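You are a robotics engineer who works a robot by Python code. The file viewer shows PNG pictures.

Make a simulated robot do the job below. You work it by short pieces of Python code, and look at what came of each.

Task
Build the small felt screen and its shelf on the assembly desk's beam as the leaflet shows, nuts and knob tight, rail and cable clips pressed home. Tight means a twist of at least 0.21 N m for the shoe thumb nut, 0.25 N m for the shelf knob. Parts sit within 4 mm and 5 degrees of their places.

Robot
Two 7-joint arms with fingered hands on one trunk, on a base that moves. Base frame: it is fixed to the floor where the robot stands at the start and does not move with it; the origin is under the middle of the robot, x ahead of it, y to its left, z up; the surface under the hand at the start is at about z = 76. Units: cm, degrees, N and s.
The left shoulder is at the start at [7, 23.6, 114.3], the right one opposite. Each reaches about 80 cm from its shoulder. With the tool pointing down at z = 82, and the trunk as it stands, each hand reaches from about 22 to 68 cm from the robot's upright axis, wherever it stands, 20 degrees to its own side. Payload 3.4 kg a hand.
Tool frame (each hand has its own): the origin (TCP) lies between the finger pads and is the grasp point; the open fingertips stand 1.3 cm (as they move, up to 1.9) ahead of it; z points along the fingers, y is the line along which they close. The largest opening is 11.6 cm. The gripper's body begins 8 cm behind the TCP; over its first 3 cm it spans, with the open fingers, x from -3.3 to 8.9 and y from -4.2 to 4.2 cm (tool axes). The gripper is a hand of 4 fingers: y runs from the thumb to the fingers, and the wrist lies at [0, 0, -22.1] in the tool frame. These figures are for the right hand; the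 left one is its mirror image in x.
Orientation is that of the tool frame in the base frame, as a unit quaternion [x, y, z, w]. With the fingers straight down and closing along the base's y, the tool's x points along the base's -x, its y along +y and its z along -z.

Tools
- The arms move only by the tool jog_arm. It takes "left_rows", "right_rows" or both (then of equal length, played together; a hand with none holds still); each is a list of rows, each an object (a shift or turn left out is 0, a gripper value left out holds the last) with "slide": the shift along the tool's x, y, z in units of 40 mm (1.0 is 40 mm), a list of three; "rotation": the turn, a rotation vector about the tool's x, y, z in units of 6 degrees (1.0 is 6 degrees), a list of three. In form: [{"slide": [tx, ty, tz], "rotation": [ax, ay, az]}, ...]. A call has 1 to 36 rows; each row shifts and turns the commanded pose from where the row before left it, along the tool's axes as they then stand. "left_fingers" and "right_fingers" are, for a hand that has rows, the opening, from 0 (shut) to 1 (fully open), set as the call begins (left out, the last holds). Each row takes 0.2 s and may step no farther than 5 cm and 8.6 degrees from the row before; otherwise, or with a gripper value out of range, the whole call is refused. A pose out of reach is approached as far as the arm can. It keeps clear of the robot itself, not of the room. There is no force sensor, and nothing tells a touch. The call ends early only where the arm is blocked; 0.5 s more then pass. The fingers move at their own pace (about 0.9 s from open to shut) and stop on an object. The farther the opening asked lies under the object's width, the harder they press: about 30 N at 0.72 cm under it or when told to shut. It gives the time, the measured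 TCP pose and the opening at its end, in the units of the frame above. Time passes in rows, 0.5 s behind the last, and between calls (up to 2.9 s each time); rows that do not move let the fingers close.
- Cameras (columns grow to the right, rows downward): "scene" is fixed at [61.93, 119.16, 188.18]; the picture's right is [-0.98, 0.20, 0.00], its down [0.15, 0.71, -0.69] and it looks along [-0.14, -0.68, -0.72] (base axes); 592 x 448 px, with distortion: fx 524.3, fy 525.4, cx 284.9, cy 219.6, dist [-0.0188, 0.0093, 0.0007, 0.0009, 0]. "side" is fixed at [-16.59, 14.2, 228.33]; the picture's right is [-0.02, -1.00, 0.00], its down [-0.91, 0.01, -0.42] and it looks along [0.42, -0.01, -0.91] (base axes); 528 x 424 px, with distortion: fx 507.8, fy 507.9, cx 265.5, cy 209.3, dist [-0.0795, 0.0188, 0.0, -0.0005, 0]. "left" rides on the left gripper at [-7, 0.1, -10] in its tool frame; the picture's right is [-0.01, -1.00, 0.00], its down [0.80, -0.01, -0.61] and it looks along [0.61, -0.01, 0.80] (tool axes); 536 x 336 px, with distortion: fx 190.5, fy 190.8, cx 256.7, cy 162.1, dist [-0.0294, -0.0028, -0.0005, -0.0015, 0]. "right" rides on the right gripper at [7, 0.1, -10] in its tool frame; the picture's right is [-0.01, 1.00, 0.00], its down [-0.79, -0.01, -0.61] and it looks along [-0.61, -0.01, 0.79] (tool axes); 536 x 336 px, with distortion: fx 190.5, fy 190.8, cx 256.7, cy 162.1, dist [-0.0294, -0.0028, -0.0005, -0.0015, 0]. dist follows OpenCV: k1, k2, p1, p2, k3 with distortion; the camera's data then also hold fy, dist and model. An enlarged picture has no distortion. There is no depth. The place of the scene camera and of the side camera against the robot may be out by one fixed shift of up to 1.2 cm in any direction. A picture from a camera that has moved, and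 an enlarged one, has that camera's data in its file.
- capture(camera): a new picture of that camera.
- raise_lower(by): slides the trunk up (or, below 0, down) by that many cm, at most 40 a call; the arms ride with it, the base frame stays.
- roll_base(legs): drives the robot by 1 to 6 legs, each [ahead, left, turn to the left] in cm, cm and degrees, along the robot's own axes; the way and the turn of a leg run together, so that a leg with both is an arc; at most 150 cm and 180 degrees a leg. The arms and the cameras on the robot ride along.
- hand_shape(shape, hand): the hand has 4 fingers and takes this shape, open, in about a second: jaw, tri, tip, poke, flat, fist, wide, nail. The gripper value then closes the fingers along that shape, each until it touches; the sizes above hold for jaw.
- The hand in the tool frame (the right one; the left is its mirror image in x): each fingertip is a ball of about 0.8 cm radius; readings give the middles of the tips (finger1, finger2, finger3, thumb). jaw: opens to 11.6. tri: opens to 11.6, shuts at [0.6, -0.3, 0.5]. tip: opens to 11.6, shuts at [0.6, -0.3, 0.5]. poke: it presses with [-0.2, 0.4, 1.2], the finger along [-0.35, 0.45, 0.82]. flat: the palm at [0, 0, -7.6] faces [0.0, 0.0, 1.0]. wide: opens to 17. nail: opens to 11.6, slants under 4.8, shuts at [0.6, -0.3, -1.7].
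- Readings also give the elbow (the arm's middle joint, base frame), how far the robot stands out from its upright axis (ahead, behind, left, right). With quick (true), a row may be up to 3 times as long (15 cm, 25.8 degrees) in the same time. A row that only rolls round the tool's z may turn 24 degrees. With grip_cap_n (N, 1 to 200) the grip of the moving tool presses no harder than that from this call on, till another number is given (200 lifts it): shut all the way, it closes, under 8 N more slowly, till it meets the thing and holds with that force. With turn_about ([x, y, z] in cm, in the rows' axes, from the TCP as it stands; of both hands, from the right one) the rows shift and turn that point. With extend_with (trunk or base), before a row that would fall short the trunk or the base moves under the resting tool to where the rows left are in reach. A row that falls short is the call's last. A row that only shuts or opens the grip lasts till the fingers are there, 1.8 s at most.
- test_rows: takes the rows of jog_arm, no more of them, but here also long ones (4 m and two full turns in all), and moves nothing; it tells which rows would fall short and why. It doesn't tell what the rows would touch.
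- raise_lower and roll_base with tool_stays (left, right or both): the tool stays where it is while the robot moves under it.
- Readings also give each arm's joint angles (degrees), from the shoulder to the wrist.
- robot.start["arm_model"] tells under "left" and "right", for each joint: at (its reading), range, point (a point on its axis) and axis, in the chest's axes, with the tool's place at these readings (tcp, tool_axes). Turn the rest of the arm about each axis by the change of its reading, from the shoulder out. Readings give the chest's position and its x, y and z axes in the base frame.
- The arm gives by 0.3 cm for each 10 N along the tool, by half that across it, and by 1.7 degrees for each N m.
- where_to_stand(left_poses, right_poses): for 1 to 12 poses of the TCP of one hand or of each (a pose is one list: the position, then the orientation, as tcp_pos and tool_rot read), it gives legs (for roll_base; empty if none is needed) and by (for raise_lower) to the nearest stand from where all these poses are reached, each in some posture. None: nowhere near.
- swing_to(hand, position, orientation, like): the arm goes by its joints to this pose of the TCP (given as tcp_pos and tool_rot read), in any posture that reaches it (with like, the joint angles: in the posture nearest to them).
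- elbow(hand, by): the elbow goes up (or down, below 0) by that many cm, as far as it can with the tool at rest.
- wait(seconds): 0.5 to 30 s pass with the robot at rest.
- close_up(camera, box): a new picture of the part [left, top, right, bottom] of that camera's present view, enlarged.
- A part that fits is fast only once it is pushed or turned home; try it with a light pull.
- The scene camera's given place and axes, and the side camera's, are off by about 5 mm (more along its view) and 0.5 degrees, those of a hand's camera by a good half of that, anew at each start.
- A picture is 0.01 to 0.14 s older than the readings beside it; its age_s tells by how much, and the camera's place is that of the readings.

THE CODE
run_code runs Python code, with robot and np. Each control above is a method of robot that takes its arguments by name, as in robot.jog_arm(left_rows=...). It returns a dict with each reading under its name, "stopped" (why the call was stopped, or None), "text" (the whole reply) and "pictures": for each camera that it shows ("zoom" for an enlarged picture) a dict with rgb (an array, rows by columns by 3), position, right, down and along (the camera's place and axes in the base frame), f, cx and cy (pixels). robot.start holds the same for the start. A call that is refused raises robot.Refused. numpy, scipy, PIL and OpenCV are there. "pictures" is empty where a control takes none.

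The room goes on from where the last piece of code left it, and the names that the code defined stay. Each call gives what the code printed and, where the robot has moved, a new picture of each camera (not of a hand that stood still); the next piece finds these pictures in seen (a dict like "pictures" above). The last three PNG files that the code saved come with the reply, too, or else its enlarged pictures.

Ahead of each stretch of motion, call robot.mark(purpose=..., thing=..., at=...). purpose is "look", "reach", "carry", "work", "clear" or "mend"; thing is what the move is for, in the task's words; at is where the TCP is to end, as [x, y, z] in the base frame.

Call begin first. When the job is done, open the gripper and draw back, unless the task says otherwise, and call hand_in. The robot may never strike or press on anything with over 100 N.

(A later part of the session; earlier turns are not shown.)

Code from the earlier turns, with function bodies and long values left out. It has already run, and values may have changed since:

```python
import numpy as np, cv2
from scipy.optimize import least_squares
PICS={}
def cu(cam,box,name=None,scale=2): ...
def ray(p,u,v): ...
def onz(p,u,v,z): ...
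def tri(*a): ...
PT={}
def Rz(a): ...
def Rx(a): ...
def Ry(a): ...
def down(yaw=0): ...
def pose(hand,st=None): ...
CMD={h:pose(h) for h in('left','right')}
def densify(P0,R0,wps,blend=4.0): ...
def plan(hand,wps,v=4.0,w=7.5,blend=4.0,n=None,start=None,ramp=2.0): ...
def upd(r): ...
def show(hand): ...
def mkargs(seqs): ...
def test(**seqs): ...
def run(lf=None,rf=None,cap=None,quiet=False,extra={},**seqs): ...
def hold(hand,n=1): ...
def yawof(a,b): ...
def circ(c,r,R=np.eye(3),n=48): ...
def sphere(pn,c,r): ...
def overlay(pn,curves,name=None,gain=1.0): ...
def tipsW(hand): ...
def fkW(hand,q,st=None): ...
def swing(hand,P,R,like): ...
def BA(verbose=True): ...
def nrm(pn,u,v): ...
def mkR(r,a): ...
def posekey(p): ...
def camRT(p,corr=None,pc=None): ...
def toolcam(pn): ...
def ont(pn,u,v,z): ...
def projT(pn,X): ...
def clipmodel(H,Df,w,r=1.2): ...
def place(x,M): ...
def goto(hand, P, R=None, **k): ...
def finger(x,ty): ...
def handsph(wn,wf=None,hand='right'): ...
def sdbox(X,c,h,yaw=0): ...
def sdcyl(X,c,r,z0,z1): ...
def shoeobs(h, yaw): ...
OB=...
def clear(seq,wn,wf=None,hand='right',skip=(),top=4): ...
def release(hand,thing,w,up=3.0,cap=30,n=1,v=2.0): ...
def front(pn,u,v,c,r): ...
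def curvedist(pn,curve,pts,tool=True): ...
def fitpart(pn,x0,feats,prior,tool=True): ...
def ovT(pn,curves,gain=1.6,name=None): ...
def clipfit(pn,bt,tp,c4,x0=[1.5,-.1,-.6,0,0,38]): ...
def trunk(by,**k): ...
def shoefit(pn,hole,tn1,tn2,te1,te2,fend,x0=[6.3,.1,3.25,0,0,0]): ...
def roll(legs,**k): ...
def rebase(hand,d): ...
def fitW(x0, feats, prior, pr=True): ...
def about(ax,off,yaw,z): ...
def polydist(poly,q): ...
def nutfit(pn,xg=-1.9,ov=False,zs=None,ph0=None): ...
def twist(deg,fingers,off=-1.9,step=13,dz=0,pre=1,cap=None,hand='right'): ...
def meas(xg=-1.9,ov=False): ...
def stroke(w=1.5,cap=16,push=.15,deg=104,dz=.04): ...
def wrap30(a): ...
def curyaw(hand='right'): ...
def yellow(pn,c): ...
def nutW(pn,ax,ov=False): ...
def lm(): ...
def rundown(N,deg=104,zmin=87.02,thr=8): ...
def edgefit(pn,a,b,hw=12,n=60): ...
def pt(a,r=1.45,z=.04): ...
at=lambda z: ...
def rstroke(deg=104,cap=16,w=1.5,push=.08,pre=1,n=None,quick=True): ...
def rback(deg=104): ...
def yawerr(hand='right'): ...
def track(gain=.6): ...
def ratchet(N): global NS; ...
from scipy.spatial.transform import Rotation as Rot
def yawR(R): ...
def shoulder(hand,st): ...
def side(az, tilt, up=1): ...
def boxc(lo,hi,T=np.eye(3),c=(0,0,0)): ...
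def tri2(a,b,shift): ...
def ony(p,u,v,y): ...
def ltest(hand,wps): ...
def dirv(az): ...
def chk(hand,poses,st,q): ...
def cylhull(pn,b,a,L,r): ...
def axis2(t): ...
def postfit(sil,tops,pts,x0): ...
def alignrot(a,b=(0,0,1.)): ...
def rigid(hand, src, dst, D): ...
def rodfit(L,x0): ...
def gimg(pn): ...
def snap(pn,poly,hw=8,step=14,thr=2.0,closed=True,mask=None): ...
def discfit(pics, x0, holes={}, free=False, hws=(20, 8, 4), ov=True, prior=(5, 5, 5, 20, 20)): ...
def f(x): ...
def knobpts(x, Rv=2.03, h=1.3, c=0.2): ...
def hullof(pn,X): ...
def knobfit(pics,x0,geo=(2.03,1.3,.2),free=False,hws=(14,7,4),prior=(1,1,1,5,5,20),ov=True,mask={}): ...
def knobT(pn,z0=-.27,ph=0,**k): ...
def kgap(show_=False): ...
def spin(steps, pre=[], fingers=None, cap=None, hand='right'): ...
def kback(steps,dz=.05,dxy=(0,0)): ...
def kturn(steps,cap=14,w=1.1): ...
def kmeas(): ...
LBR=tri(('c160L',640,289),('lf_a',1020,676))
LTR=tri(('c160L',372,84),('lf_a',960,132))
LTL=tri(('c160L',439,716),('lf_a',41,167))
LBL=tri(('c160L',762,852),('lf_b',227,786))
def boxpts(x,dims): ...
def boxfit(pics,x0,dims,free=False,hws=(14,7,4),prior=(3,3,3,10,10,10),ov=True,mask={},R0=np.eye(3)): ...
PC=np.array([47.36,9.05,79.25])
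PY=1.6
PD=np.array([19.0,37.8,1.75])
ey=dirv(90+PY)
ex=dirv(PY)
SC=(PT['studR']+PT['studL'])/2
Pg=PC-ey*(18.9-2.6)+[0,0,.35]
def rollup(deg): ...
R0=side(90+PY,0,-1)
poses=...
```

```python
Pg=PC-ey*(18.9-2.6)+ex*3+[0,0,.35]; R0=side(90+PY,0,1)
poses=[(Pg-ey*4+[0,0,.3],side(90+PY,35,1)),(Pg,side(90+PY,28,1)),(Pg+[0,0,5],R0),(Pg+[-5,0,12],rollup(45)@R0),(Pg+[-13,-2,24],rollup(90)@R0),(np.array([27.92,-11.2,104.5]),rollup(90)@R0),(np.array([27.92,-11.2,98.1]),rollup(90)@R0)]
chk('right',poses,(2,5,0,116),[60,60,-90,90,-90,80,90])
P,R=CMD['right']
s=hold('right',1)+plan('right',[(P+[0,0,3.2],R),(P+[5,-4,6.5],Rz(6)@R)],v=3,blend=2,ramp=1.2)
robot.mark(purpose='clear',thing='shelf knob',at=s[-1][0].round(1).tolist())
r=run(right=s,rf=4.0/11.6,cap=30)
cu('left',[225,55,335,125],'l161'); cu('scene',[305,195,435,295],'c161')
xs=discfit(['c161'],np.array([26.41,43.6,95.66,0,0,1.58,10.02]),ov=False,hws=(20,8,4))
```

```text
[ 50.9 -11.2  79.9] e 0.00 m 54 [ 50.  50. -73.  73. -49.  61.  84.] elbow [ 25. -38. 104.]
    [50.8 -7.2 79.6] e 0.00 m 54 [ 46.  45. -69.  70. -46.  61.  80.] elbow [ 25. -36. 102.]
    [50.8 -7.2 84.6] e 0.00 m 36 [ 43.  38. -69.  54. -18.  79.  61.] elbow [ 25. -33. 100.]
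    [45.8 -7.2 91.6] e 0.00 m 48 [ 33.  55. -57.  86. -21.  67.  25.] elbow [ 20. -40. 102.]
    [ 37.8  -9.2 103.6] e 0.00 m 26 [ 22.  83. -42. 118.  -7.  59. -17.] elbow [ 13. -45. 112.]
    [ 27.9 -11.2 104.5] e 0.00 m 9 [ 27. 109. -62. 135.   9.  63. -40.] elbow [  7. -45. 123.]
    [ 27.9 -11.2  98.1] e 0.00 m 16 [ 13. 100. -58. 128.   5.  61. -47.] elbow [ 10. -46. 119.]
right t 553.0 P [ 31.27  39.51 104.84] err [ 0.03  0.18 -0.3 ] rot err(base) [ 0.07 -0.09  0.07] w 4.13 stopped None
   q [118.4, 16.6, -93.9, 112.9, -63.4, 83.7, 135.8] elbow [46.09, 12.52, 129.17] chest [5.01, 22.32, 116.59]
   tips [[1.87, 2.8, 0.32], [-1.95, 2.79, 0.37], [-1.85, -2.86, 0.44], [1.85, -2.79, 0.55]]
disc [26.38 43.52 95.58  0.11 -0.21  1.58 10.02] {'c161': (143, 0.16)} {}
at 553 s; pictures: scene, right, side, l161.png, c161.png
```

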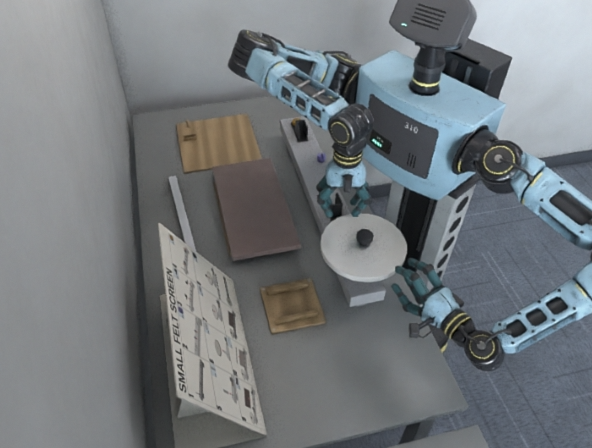

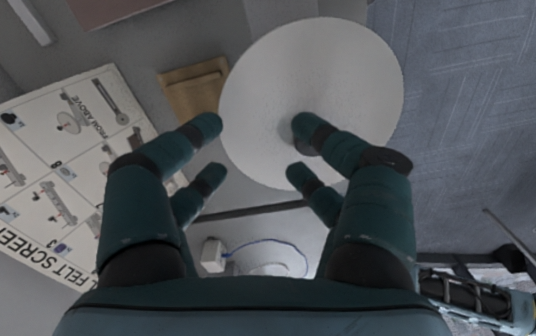

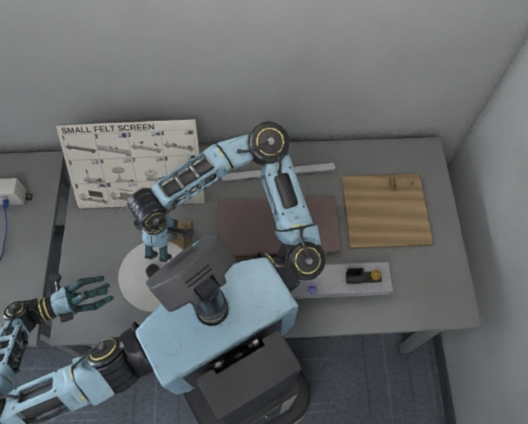

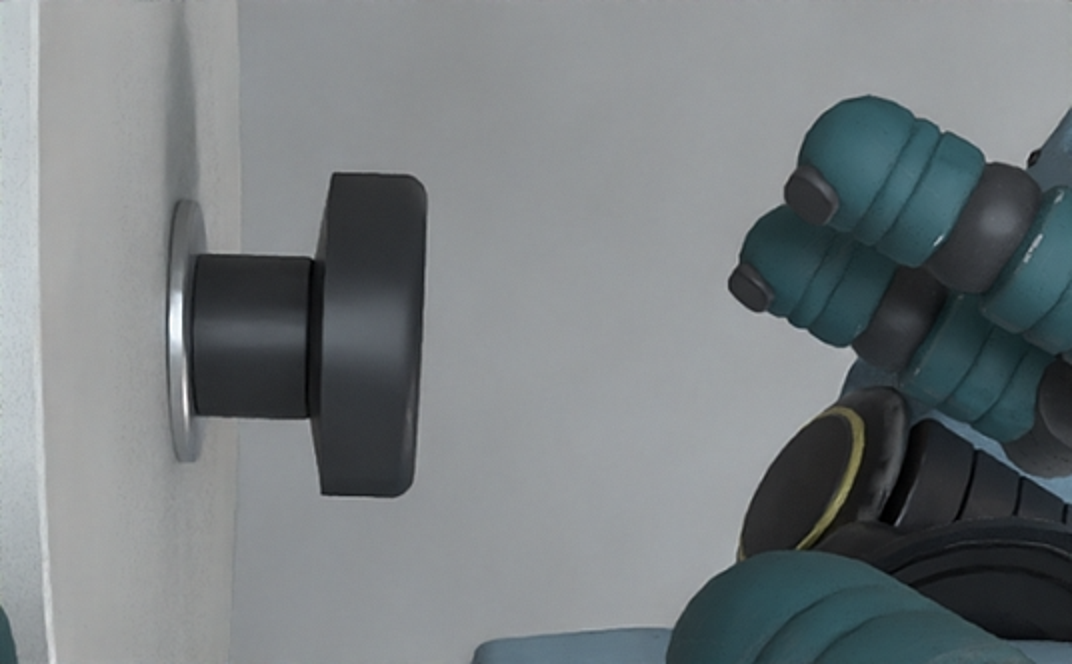

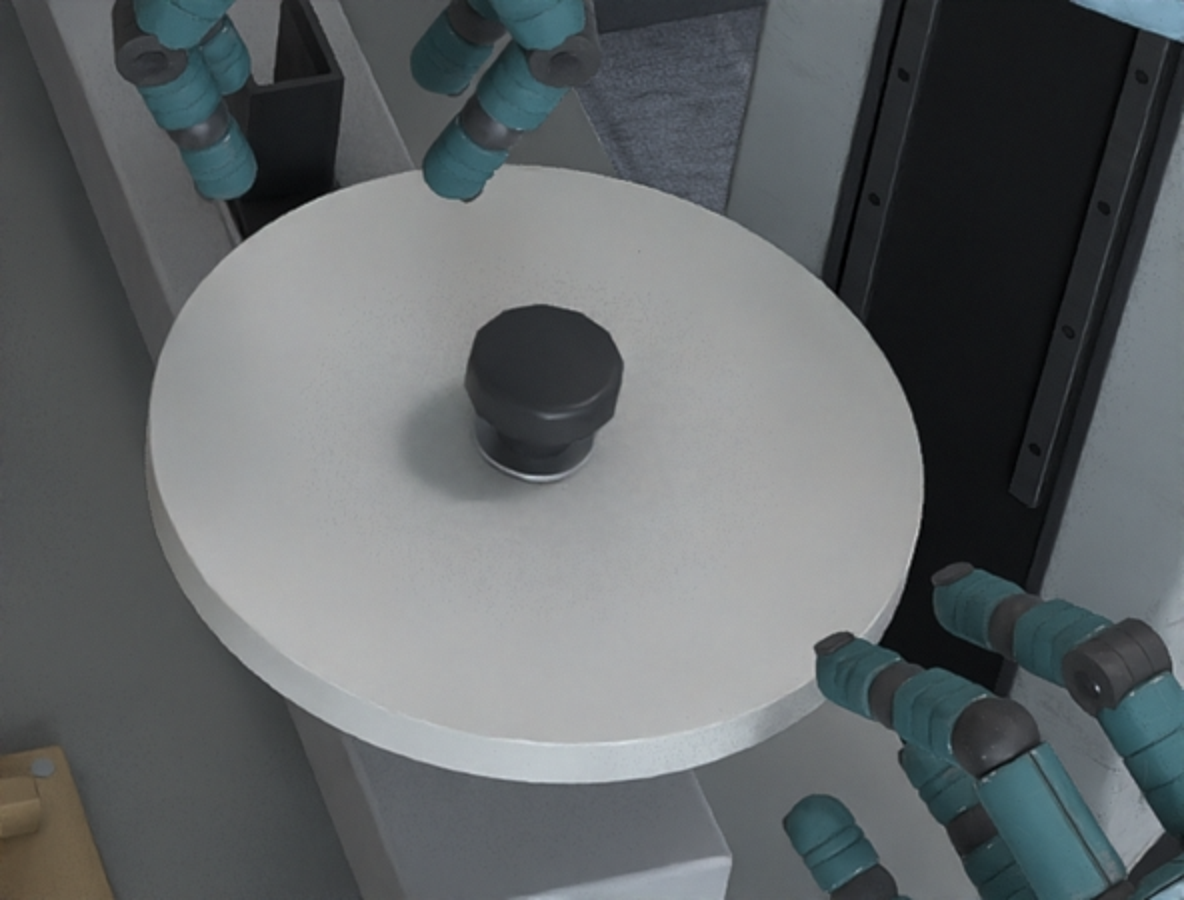

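```python
P,R=CMD['left']
s=plan('left',[(P+[-.5,4,3],side(-66,15,-1)),(np.array([21.7,68,110.]),down(40))],v=3,w=8,blend=4,ramp=2)
OB['disc']=lambda X:sdcyl(X,(26.4,43.5),10.02,94,95.6); OB['knob']=lambda X:sdcyl(X,(26.4,43.5),2,95.6,98.7)
print(len(s),clear(s,4.2,hand='left')); r=test(left=s)
if 'every row' in r['text']:
    robot.mark(purpose='clear',thing='shelf',at=[21.7,68,110])
    r=run(left=s)
    robot.mark(purpose='reach',thing='felt panel',at=Pg.round(1).tolist())
    r=roll([[-7.5,-16.1,-30.2]])
    CMD['right']=pose('right'); CMD['left']=pose('left')
```

```text
14 [('disc', 2.92), ('knob', 10.79), ('beam', 11.21), ('post', 11.58)]
every row is in reach
left fingertips at the last pose, as now bent (base frame): [[21.1, 71.8, 109.4], [18.2, 69.3, 109.4], [21.9, 64.9, 109.4], [24.8, 67.3, 109.5]]
left t 556.5 P [ 21.62  68.48 109.89] err [-0.08  0.48 -0.11] rot err(base) [-0.22 -0.08 -0.12] w 4.26 stopped None
   q [98.2, 74.7, -68.0, 116.6, -73.5, 115.2, -34.1] elbow [-5.39, 72.85, 118.25] chest [5.01, 22.29, 116.08]
   tips [[-1.84, 2.92, 0.48], [1.95, 2.9, 0.44], [1.87, -2.85, 0.43], [-1.84, -2.87, 0.42]]
base [ 4.59 21.78 30.2 ] -> [ 1.98  4.7  -0.1 ] None
left t 559.0 P [ 39.6   36.58 109.79] err [-0.47  0.61 -0.21] rot err(base) [-0.11 -0.01  0.06] w 4.26 stopped None
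   q [98.2, 74.8, -68.0, 116.6, -73.5, 115.2, -34.2] elbow [18.78, 54.06, 118.5] chest [2.32, 4.95, 116.05]
   tips [[-1.84, 2.92, 0.48], [1.95, 2.9, 0.44], [1.87, -2.85, 0.43], [-1.84, -2.87, 0.42]]
right t 559.0 P [ 33.67   6.76 104.89] err [-0.17  0.35 -0.25] rot err(base) [-0.06 -0.15  0.46] w 4.13 stopped None
   q [118.4, 16.5, -93.2, 112.5, -63.1, 84.6, 135.8] elbow [32.82, -23.93, 128.65] chest [2.32, 4.95, 116.05]
   tips [[1.87, 2.8, 0.32], [-1.95, 2.79, 0.37], [-1.85, -2.86, 0.44], [1.85, -2.79, 0.55]]
at 559 s; pictures: scene, right, left, side
```

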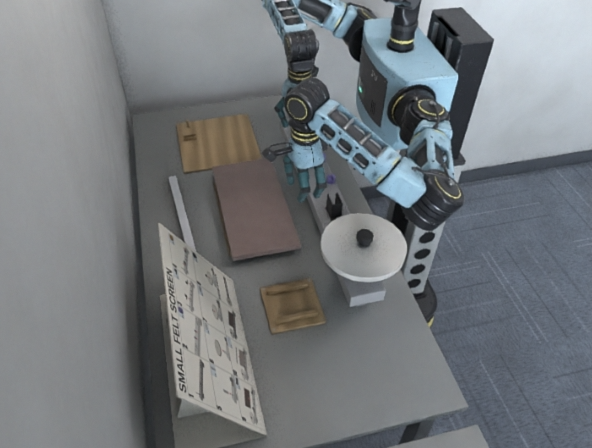

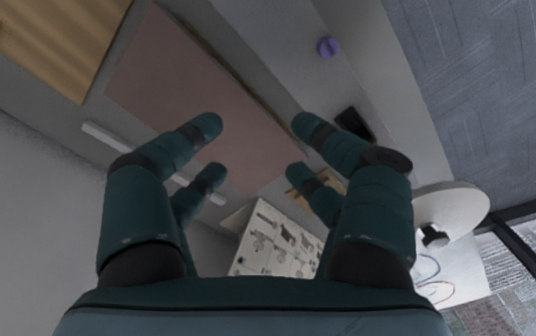

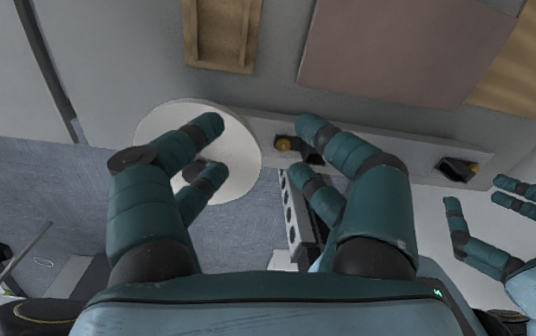

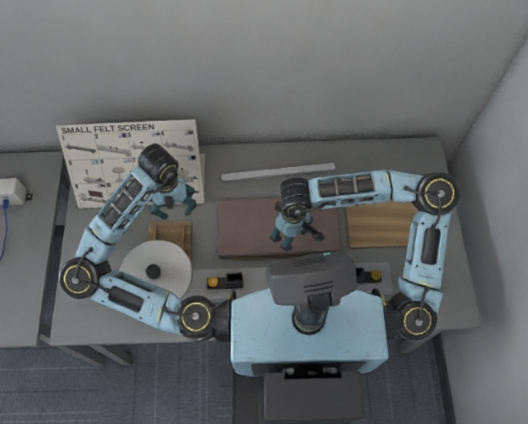

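```python
TZ=76.0
for k in ('nut1x','rod','dplate'): OB.pop(k,None)
OB['table']=lambda X:X[:,2]-TZ
OB['panel']=lambda X:sdbox(X,PC,PD/2,PY)
OB['pplate']=lambda X:sdbox(X,(PC[0],PC[1],TZ+.4),(10,15,.4),PY)
print(onz('c160',240,163,TZ),onz('tray_a',185,790,TZ),onz('tray_a',113,183,TZ+.8), onz('s0_panel',786,682,TZ), onz('c160',443,232,TZ+.8),onz('c160',553,730,TZ))
OB['tray']=lambda X:sdbox(X,(54.0,-26.7,TZ+.4),(13.15,13.5,.4),PY)
def lowtipP(th,w,depth,zt):
    R=side(90+PY,th,1); lt=R@[0,-(w/2+.8),.5]; T=PC-ey*(18.9-depth)+ex*3; T[2]=zt; return (T-lt,R)
for depth,th in ((-1.5,38),(-.5,38),(.5,36),(1.5,33),(2.2,30),(2.8,28),(3.0,27)):
    best=max(((clear([lowtipP(th,3.2,depth,zt)],3.2,top=3),zt) for zt in np.arange(76.9,77.8,.05)),key=lambda a:a[0][0][1]); print(depth,th,best)
```

```text
[ 66.38 -12.98  76.  ] [ 40.61 -13.74  76.  ] [ 66.4  -12.93  76.8 ] [37.91 -6.12 76.  ] [57.71 -5.41 76.8 ] [56.82 24.13 76.  ]
-1.5 38 ([('tray', 0.5), ('panel', 0.61), ('table', 0.95)], np.float64(77.74999999999996))
-0.5 38 ([('panel', 0.26), ('tray', 0.33), ('table', 0.6)], np.float64(77.39999999999998))
0.5 36 ([('panel', 0.21), ('tray', 0.22), ('table', 0.45)], np.float64(77.24999999999999))
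1.5 33 ([('panel', 0.07), ('tray', 0.1), ('table', 0.45)], np.float64(77.24999999999999))
2.2 30 ([('panel', -0.03), ('tray', -0.0), ('table', 0.55)], np.float64(77.34999999999998))
2.8 28 ([('panel', 0.09), ('tray', 0.09), ('pplate', 0.39)], np.float64(77.24999999999999))
3.0 27 ([('tray', 0.17), ('panel', 0.18), ('pplate', 0.18)], np.float64(77.19999999999999))
at 559 s; pictures: none, as the robot has not moved
```

```python
def bestat(depth,w):
    return max(((clear([lowtipP(th,w,depth,zt)],w,top=3),th,round(zt,2)) for zt in np.arange(76.9,77.8,.05) for th in np.arange(24,46,1.)),key=lambda a:a[0][0][1])
for w in (3.2,4.0):
    for depth in (-1,0,1,1.6,2.2,2.6,3.0): print(w,depth,bestat(depth,w))
```

```text
3.2 -1 ([('tray', 0.44), ('panel', 0.46), ('table', 0.8)], np.float64(38.0), np.float64(77.6))
3.2 0 ([('panel', 0.23), ('tray', 0.25), ('table', 0.55)], np.float64(36.0), np.float64(77.35))
3.2 1 ([('tray', 0.16), ('panel', 0.17), ('table', 0.4)], np.float64(35.0), np.float64(77.2))
3.2 1.6 ([('panel', 0.11), ('tray', 0.14), ('table', 0.3)], np.float64(35.0), np.float64(77.1))
3.2 2.2 ([('tray', 0.08), ('panel', 0.09), ('table', 0.25)], np.float64(34.0), np.float64(77.05))
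3.2 2.6 ([('panel', 0.1), ('tray', 0.14), ('table', 0.2)], np.float64(33.0), np.float64(77.0))
3.2 3.0 ([('pplate', 0.17), ('panel', 0.18), ('tray', 0.21)], np.float64(28.0), np.float64(77.15))
4.0 -1 ([('panel', 0.56), ('tray', 0.56), ('table', 0.65)], np.float64(42.0), np.float64(77.45))
4.0 0 ([('table', 0.35), ('panel', 0.37), ('tray', 0.37)], np.float64(39.0), np.float64(77.15))
4.0 1 ([('panel', 0.23), ('table', 0.25), ('tray', 0.28)], np.float64(36.0), np.float64(77.05))
4.0 1.6 ([('tray', 0.17), ('panel', 0.18), ('table', 0.2)], np.float64(34.0), np.float64(77.0))
4.0 2.2 ([('tray', 0.12), ('panel', 0.13), ('table', 0.15)], np.float64(33.0), np.float64(76.95))
4.0 2.6 ([('tray', 0.13), ('table', 0.15), ('panel', 0.15)], np.float64(31.0), np.float64(76.95))
4.0 3.0 ([('pplate', 0.17), ('tray', 0.17), ('panel', 0.21)], np.float64(25.0), np.float64(77.15))
at 559 s; pictures: none, as the robot has not moved
```

```python
Ppre,Rpre=lowtipP(42,4.0,-1.6,78.1)
s=plan('right',[(np.array([45,-8,95.]),Rx(20)@down(22)),(Ppre+[0,-1.5,4],Rpre),(Ppre,Rpre)],v=4,w=7,blend=5,ramp=2.5)
print(len(s),Ppre,clear(s,4.1)); r=test(right=s)
if 'every row' in r['text']:
    r=run(right=s,rf=4.0/11.6)
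    cu('right',[170,0,380,200],'r162'); cu('scene',[195,120,275,190],'c162')
```

```text
14 [50.89 -9.86 80.52] [('panel', 0.86), ('tray', 0.96), ('table', 1.26), ('pplate', 4.88)]
every row is in reach
right fingertips at the last pose, as now bent (base frame): [[48.9, -7.8, 82.3], [52.7, -7.7, 82.3], [52.8, -11.5, 78.1], [49.0, -11.5, 78.1]]
right t 563.1 P [51.07 -9.97 80.62] err [ 0.18 -0.11  0.1 ] rot err(base) [0.16 0.02 0.04] w 4.13 stopped None
   q [71.0, 51.9, -100.2, 81.4, -42.4, 50.0, 88.2] elbow [26.9, -38.72, 109.21] chest [2.31, 4.86, 116.06]
   tips [[1.87, 2.8, 0.32], [-1.95, 2.79, 0.37], [-1.85, -2.86, 0.44], [1.85, -2.79, 0.55]]
at 563 s; pictures: scene, right, side, r162.png, c162.png
```

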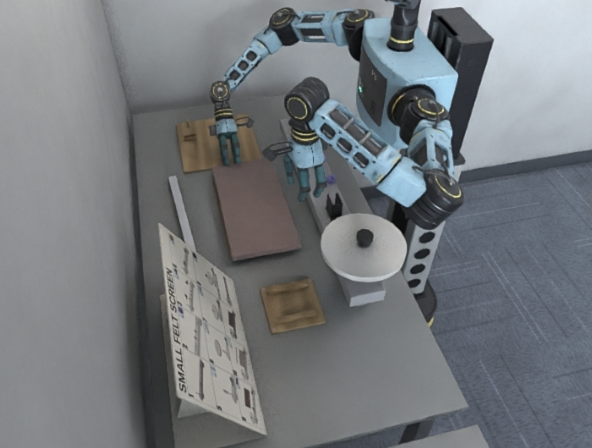

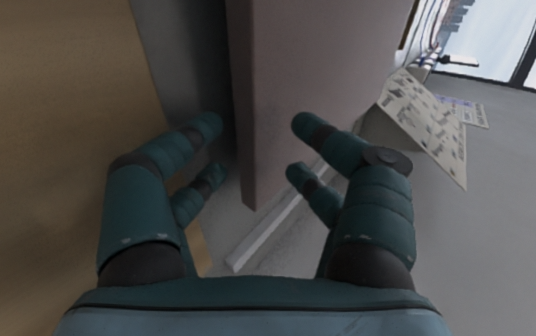

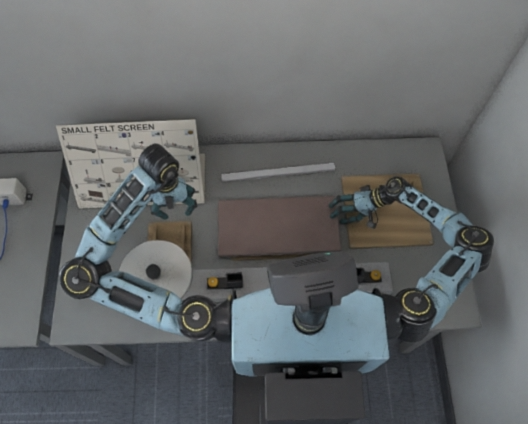

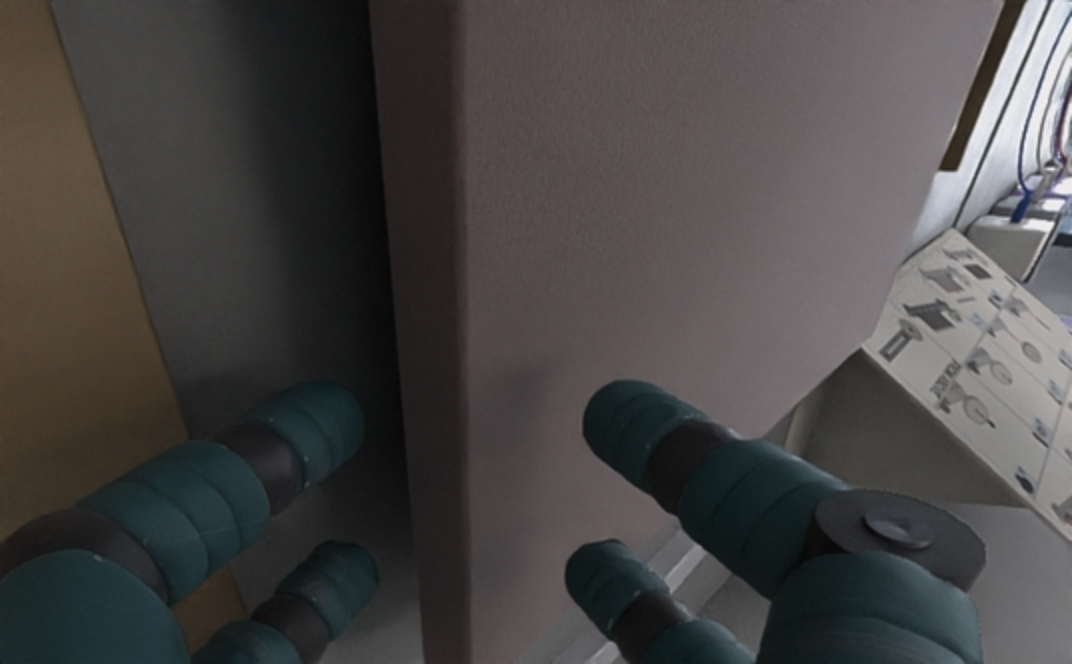

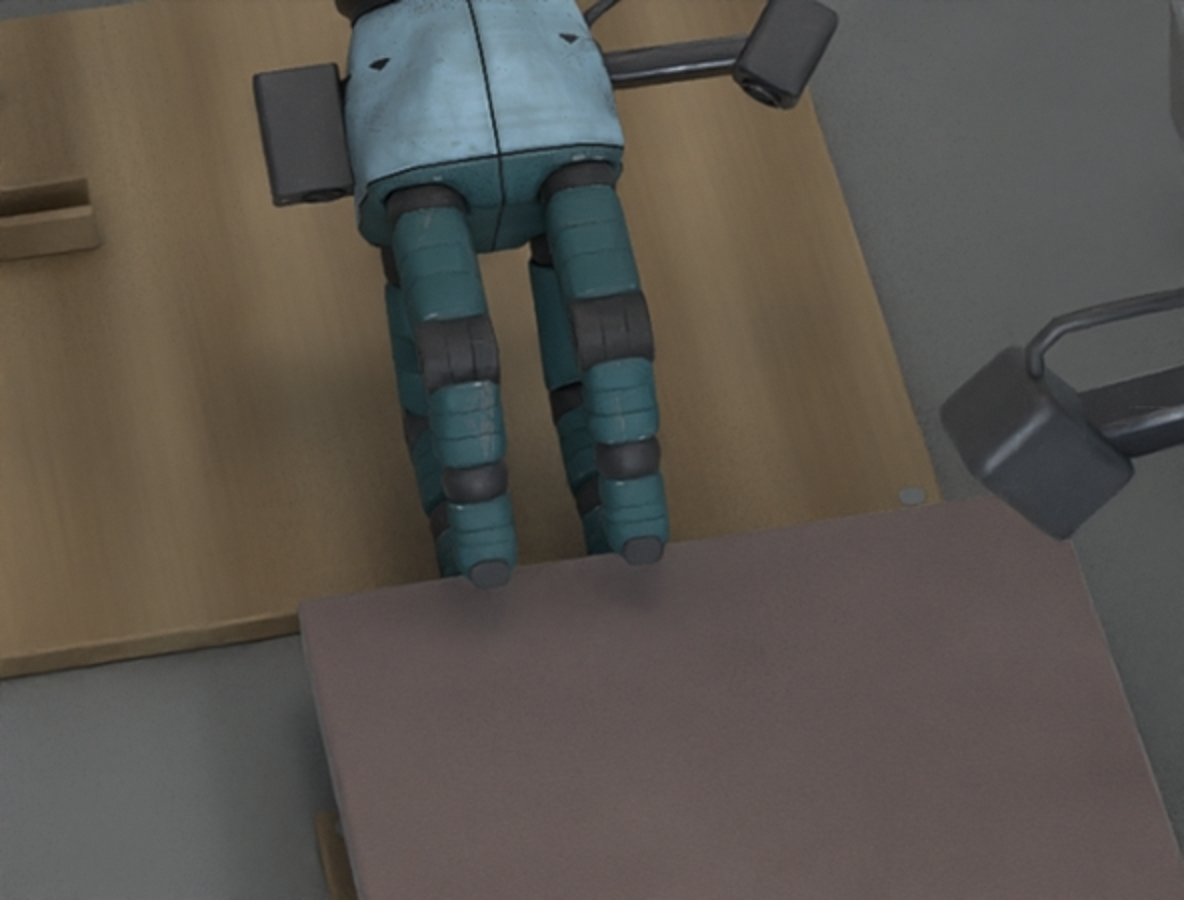

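```python
cu('right',[100,0,440,290],'r162w')
x2=boxfit(['r162w','r162'],np.r_[PC,0,0,PY],(19,37.8,1.75),prior=(.4,.4,.4,.1,.1,.2),hws=(10,5,3),free=False)
# end face: lower and upper edge lines
a,b=edgefit('r162',(372,20),(421,640),hw=8); c,d=edgefit('r162',(463,20),(469,640),hw=8); e,f_=edgefit('r162',(58,10),(183,425),hw=8)
print(a,b,c,d,e,f_)
def online(pn,uv,y0):
    o,dv=ray(pn,*uv); k=(y0-(o-PC)@ey)/(dv@ey); return o+dv*k
y0=(x2[:3]-PC)@ey-18.9
for uv in (a,b,c,d): print(online('r162',uv,y0))
print([onz('r162',*uv,x2[2]-.875-1.6) for uv in (e,f_)])
```

```text
box [47.24  9.01 79.39 -0.    0.02  1.71 19.   37.8   1.75] {'r162w': (69, 0.39), 'r162': (93, 0.24)}
[369.58  20.2 ] [421.31 639.97] [463.32  20.  ] [470.45 639.98] [50.71 12.32] [181.93 425.34]
[ 43.5  -10.    78.51]
[56.17 -9.64 78.53]
[ 43.57 -10.    80.32]
[54.91 -9.68 80.32]
[array([ 43.59, -13.66,  76.92]), array([ 49.07, -13.55,  76.92])]
at 563 s; pictures: r162w.png, ov_r162w.png, ov_r162.png
```

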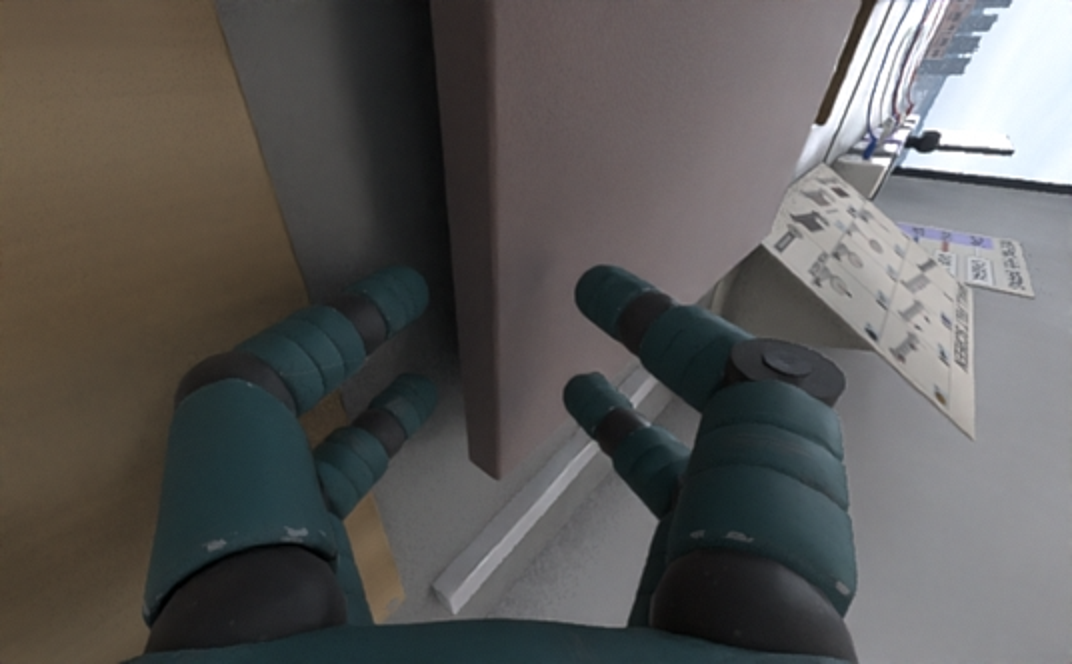

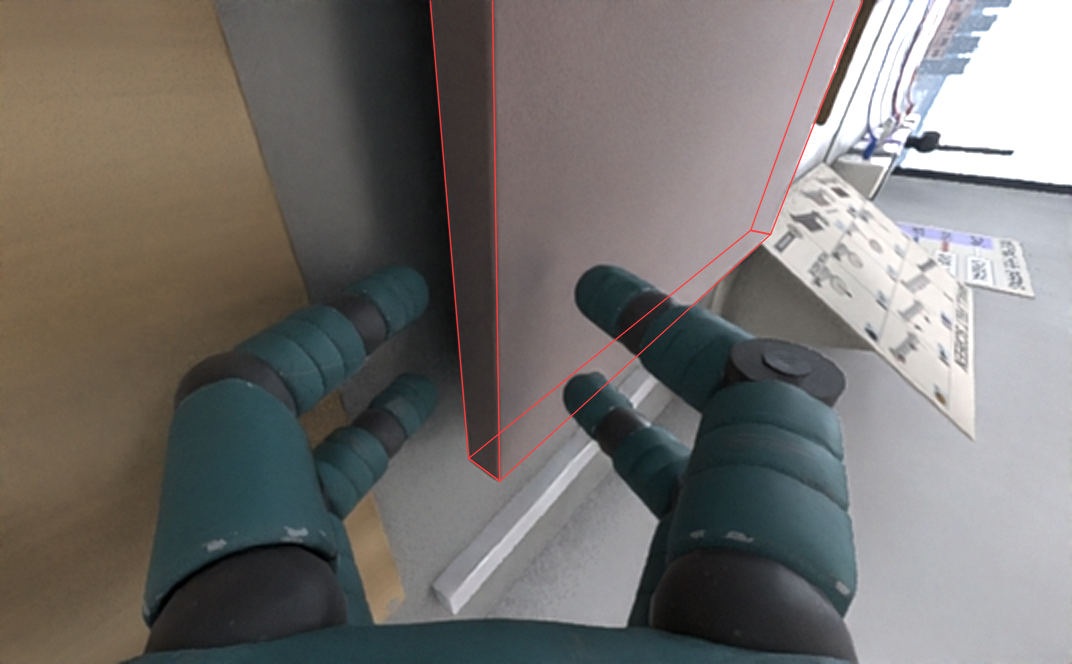

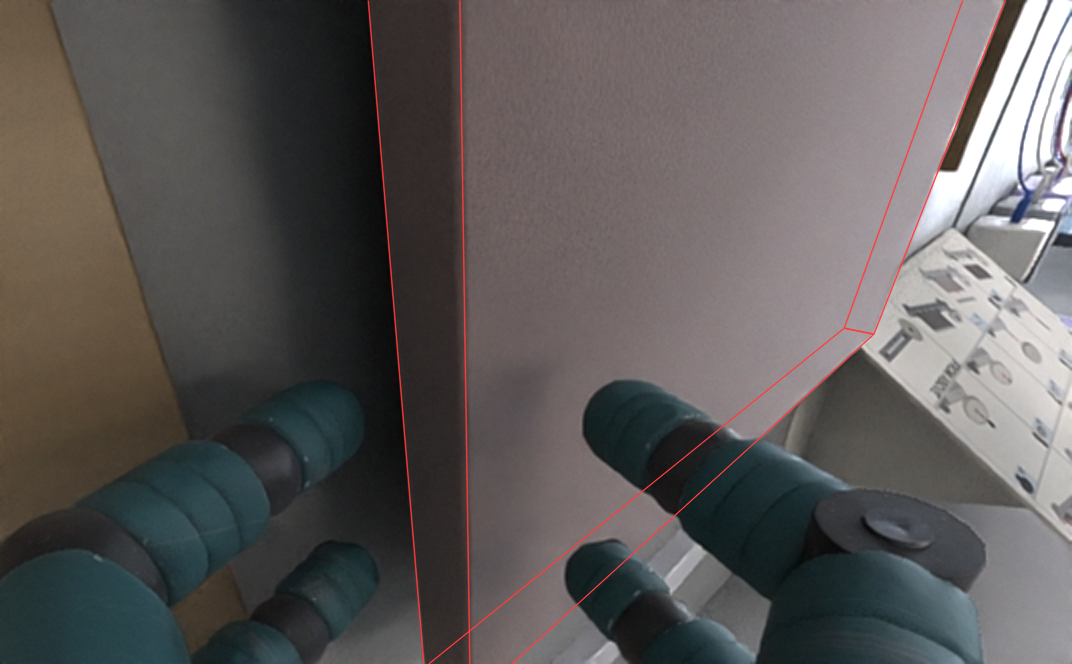

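```python
import inspect
cu('right',[0,0,536,336],'r170')
cu('scene',[130,100,430,330],'sc170')
cu('side',[130,90,400,300],'sd170')
show('right');show('left')
```

```text
right t 563.1 P [51.07 -9.97 80.62] err [ 0.18 -0.11  0.1 ] rot err(base) [0.16 0.02 0.04] w 4.13 stopped None
   q [71.0, 51.9, -100.2, 81.4, -42.4, 50.0, 88.2] elbow [26.9, -38.72, 109.21] chest [2.31, 4.86, 116.06]
   tips [[1.87, 2.8, 0.32], [-1.95, 2.79, 0.37], [-1.85, -2.86, 0.44], [1.85, -2.79, 0.55]]
left t 563.1 P [ 39.61  36.46 109.89] err [ 0.01 -0.12  0.1 ] rot err(base) [-0.01  0.11 -0.  ] w 4.26 stopped None
   q [98.2, 74.9, -68.1, 116.7, -73.5, 115.1, -34.2] elbow [18.36, 53.95, 118.52] chest [2.31, 4.86, 116.06]
   tips [[-1.84, 2.92, 0.48], [1.95, 2.9, 0.44], [1.87, -2.85, 0.43], [-1.84, -2.87, 0.42]]
at 563 s; pictures: r170.png, sc170.png, sd170.png
```

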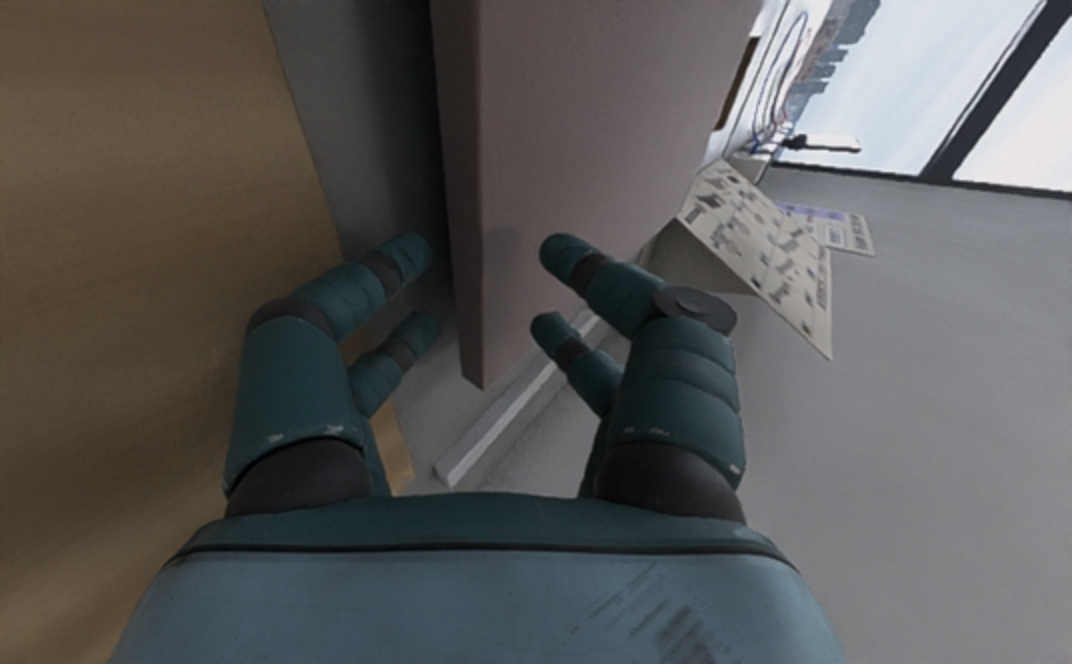

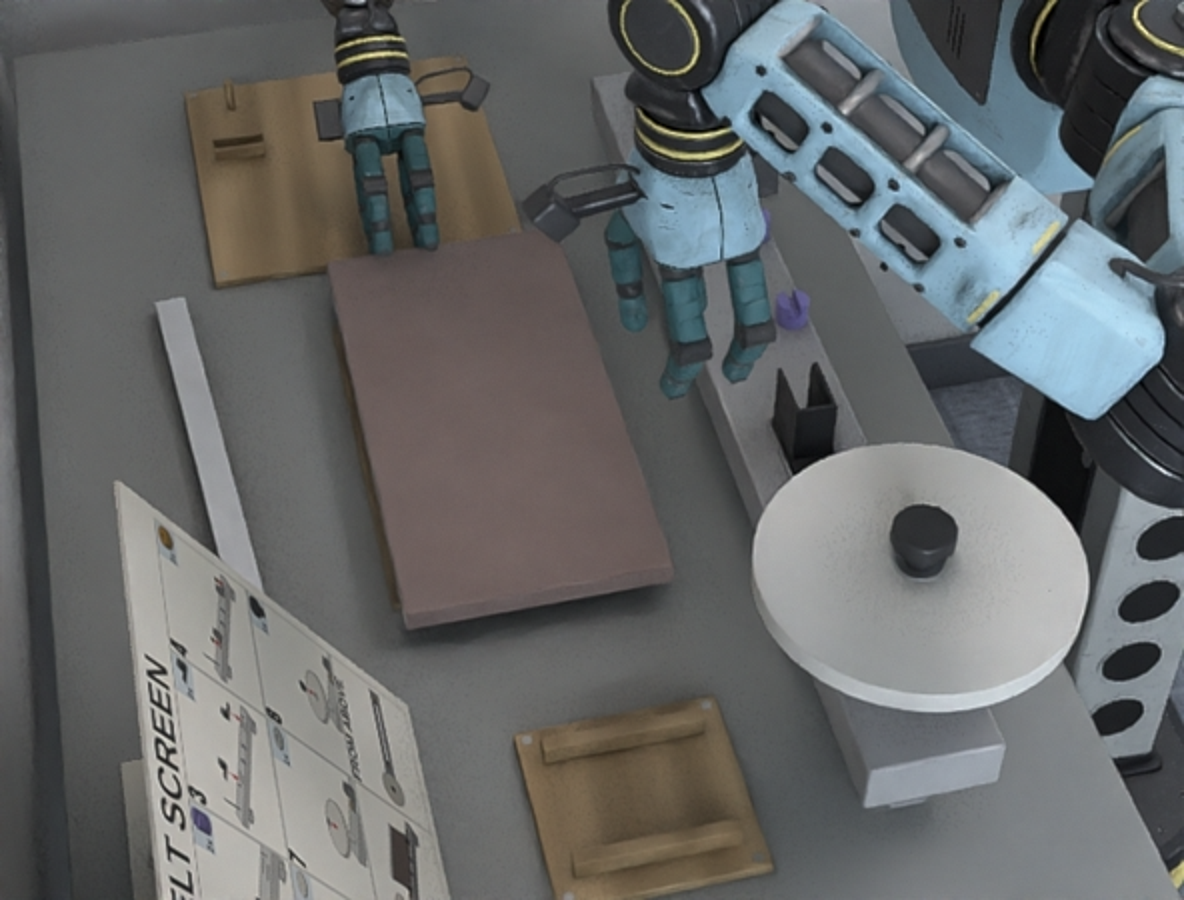

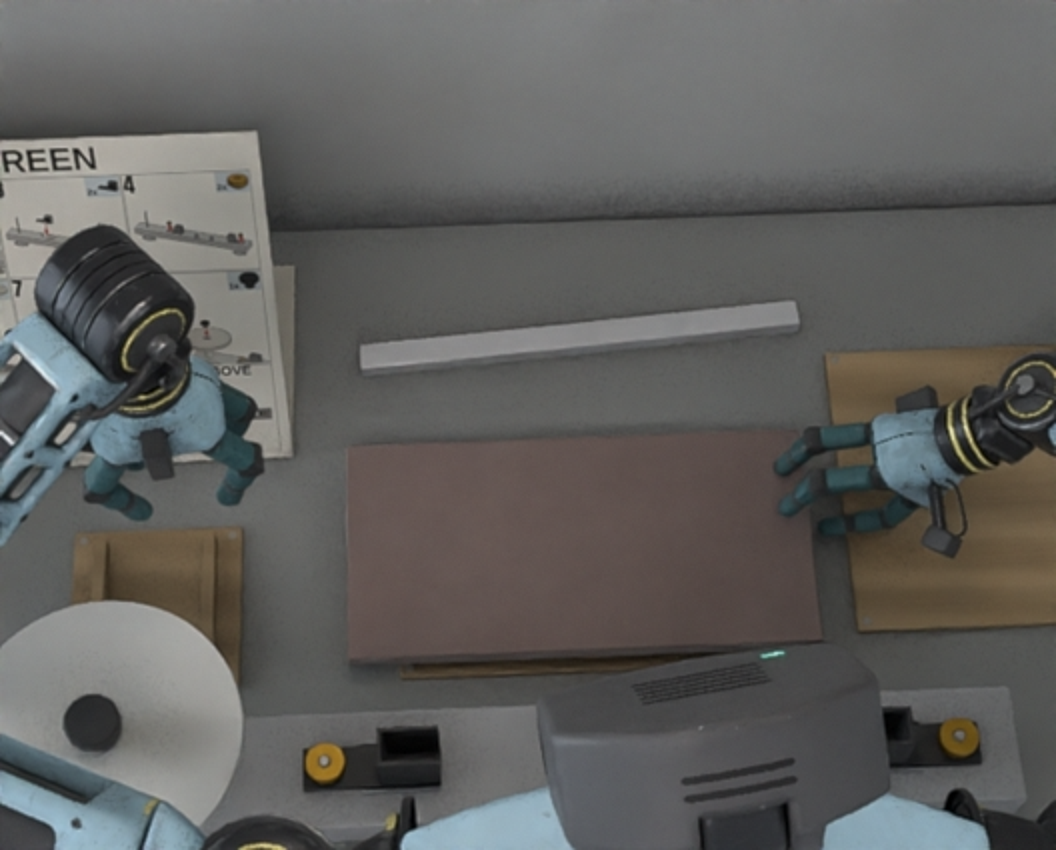

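```python
off=np.array([-0.3,0.07,0.02])
wps=[]
for th,d,zt in [(42,-1,77.45),(39,0,77.15),(36,1,77.05),(34,1.6,77.0),(33,2.2,76.97),(31,2.6,76.97),(27,2.9,77.1)]:
    P,R=lowtipP(th,4.0,d,zt); wps.append((P+off,R))
seq=plan('right',wps,v=0.9,w=2.5,blend=0.5)
print(len(seq)); print(clear(seq,4.0)); print(wps[-1][0])
r=test(right=seq)
robot.mark(purpose='reach',thing='felt panel',at=[float(x) for x in wps[-1][0]])
run(right=seq)
cu('right',[0,0,536,336],'r171')
cu('scene',[180,110,290,200],'sc171')
```

```text
10
[('panel', 0.1), ('pplate', 0.18), ('tray', 0.18), ('table', 0.19)]
[50.48 -5.96 79.84]
every row is in reach
right fingertips at the last pose, as now bent (base frame): [[48.5, -4.5, 82.2], [52.3, -4.4, 82.2], [52.4, -7.0, 77.1], [48.6, -6.9, 77.1]]
right t 565.5 P [50.51 -5.98 79.9 ] err [ 0.03 -0.02  0.06] rot err(base) [-0.17  0.06  0.05] w 4.13 stopped None
   q [58.9, 46.7, -91.1, 73.3, -29.1, 53.3, 73.2] elbow [26.75, -36.91, 105.16] chest [2.31, 4.87, 116.06]
   tips [[1.87, 2.8, 0.32], [-1.95, 2.79, 0.37], [-1.85, -2.86, 0.44], [1.85, -2.79, 0.55]]
at 565 s; pictures: scene, right, side, r171.png, sc171.png
```

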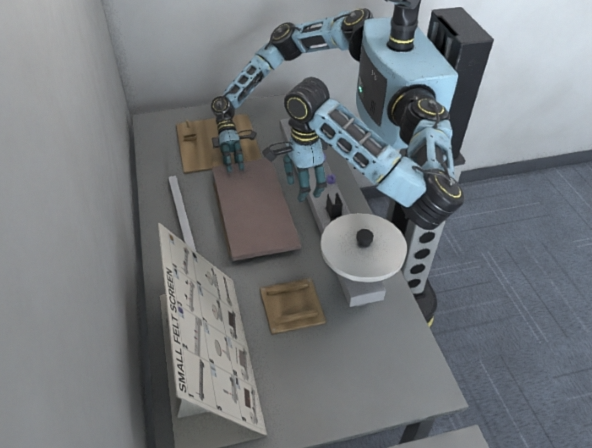

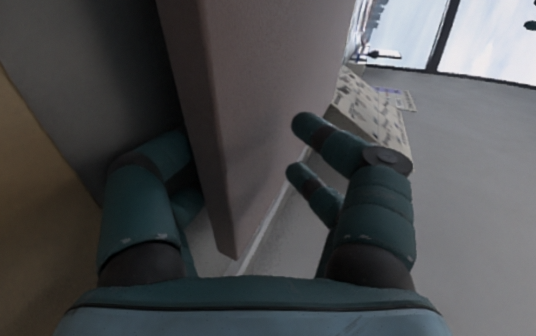

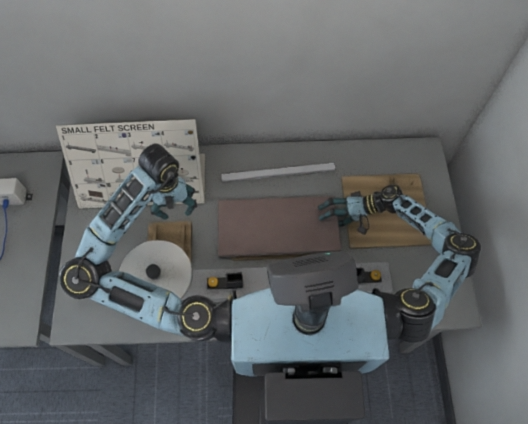

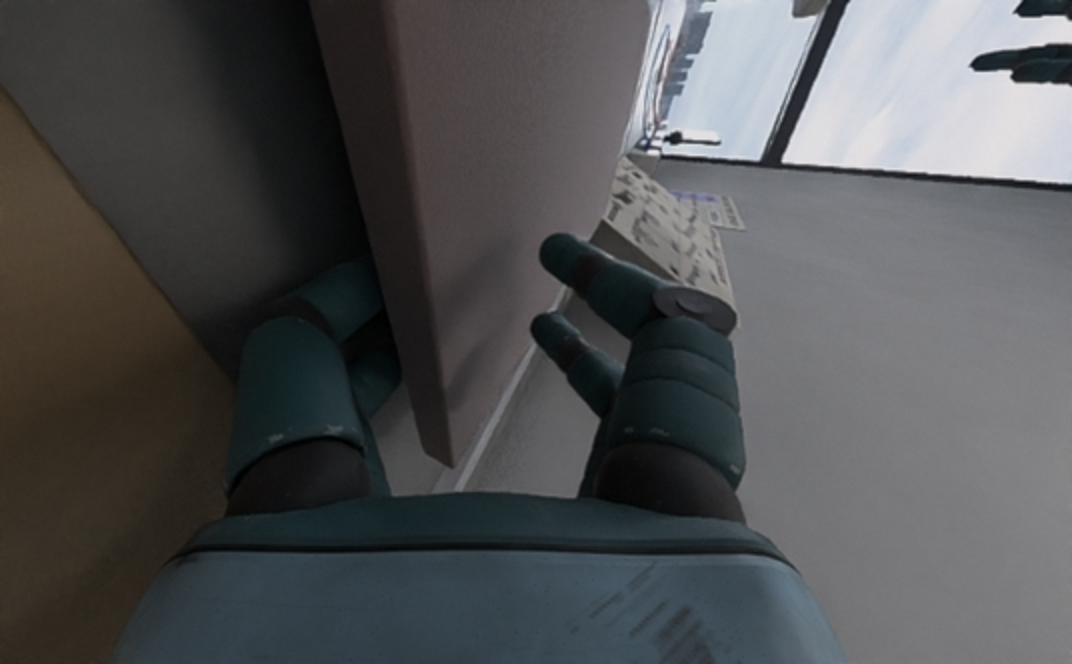

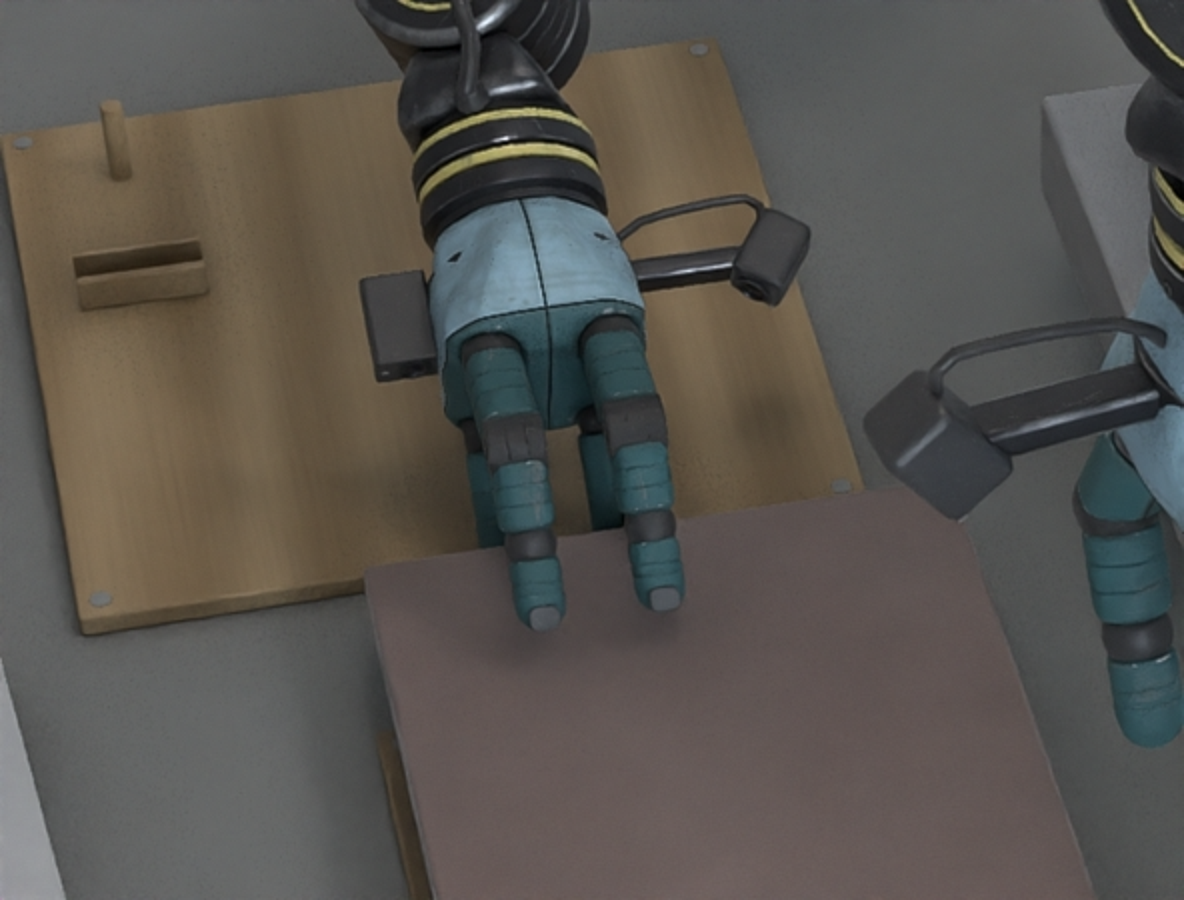

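```python
P0,R0=CMD['right']
robot.mark(purpose='reach',thing='felt panel',at=[float(x) for x in P0+[0,0.1,0.1]])
seq=plan('right',[(P0+[0,0.15,0.15],side(90+PY,25,1))],n=5)+[(P0+[0,0.15,0.15],side(90+PY,25,1))]*1
run(right=seq,rf=0,cap=200)
cu('right',[0,0,536,336],'r172')
cu('scene',[160,110,330,280],'sc172')
```

```text
right t 567.3 P [50.43 -5.82 80.07] err [-0.05 -0.01  0.08] rot err(base) [-0.01  0.07  0.21] w 2.2 stopped None
   q [57.4, 45.9, -89.7, 71.7, -27.1, 54.9, 71.2] elbow [26.86, -36.55, 104.82] chest [2.3, 4.87, 116.06]
   tips [[1.83, 1.11, 0.51], [-1.88, 1.09, 0.4], [-1.88, -2.17, 0.38], [1.9, -2.24, 0.37]]
at 567 s; pictures: scene, right, side, r172.png, sc172.png
```

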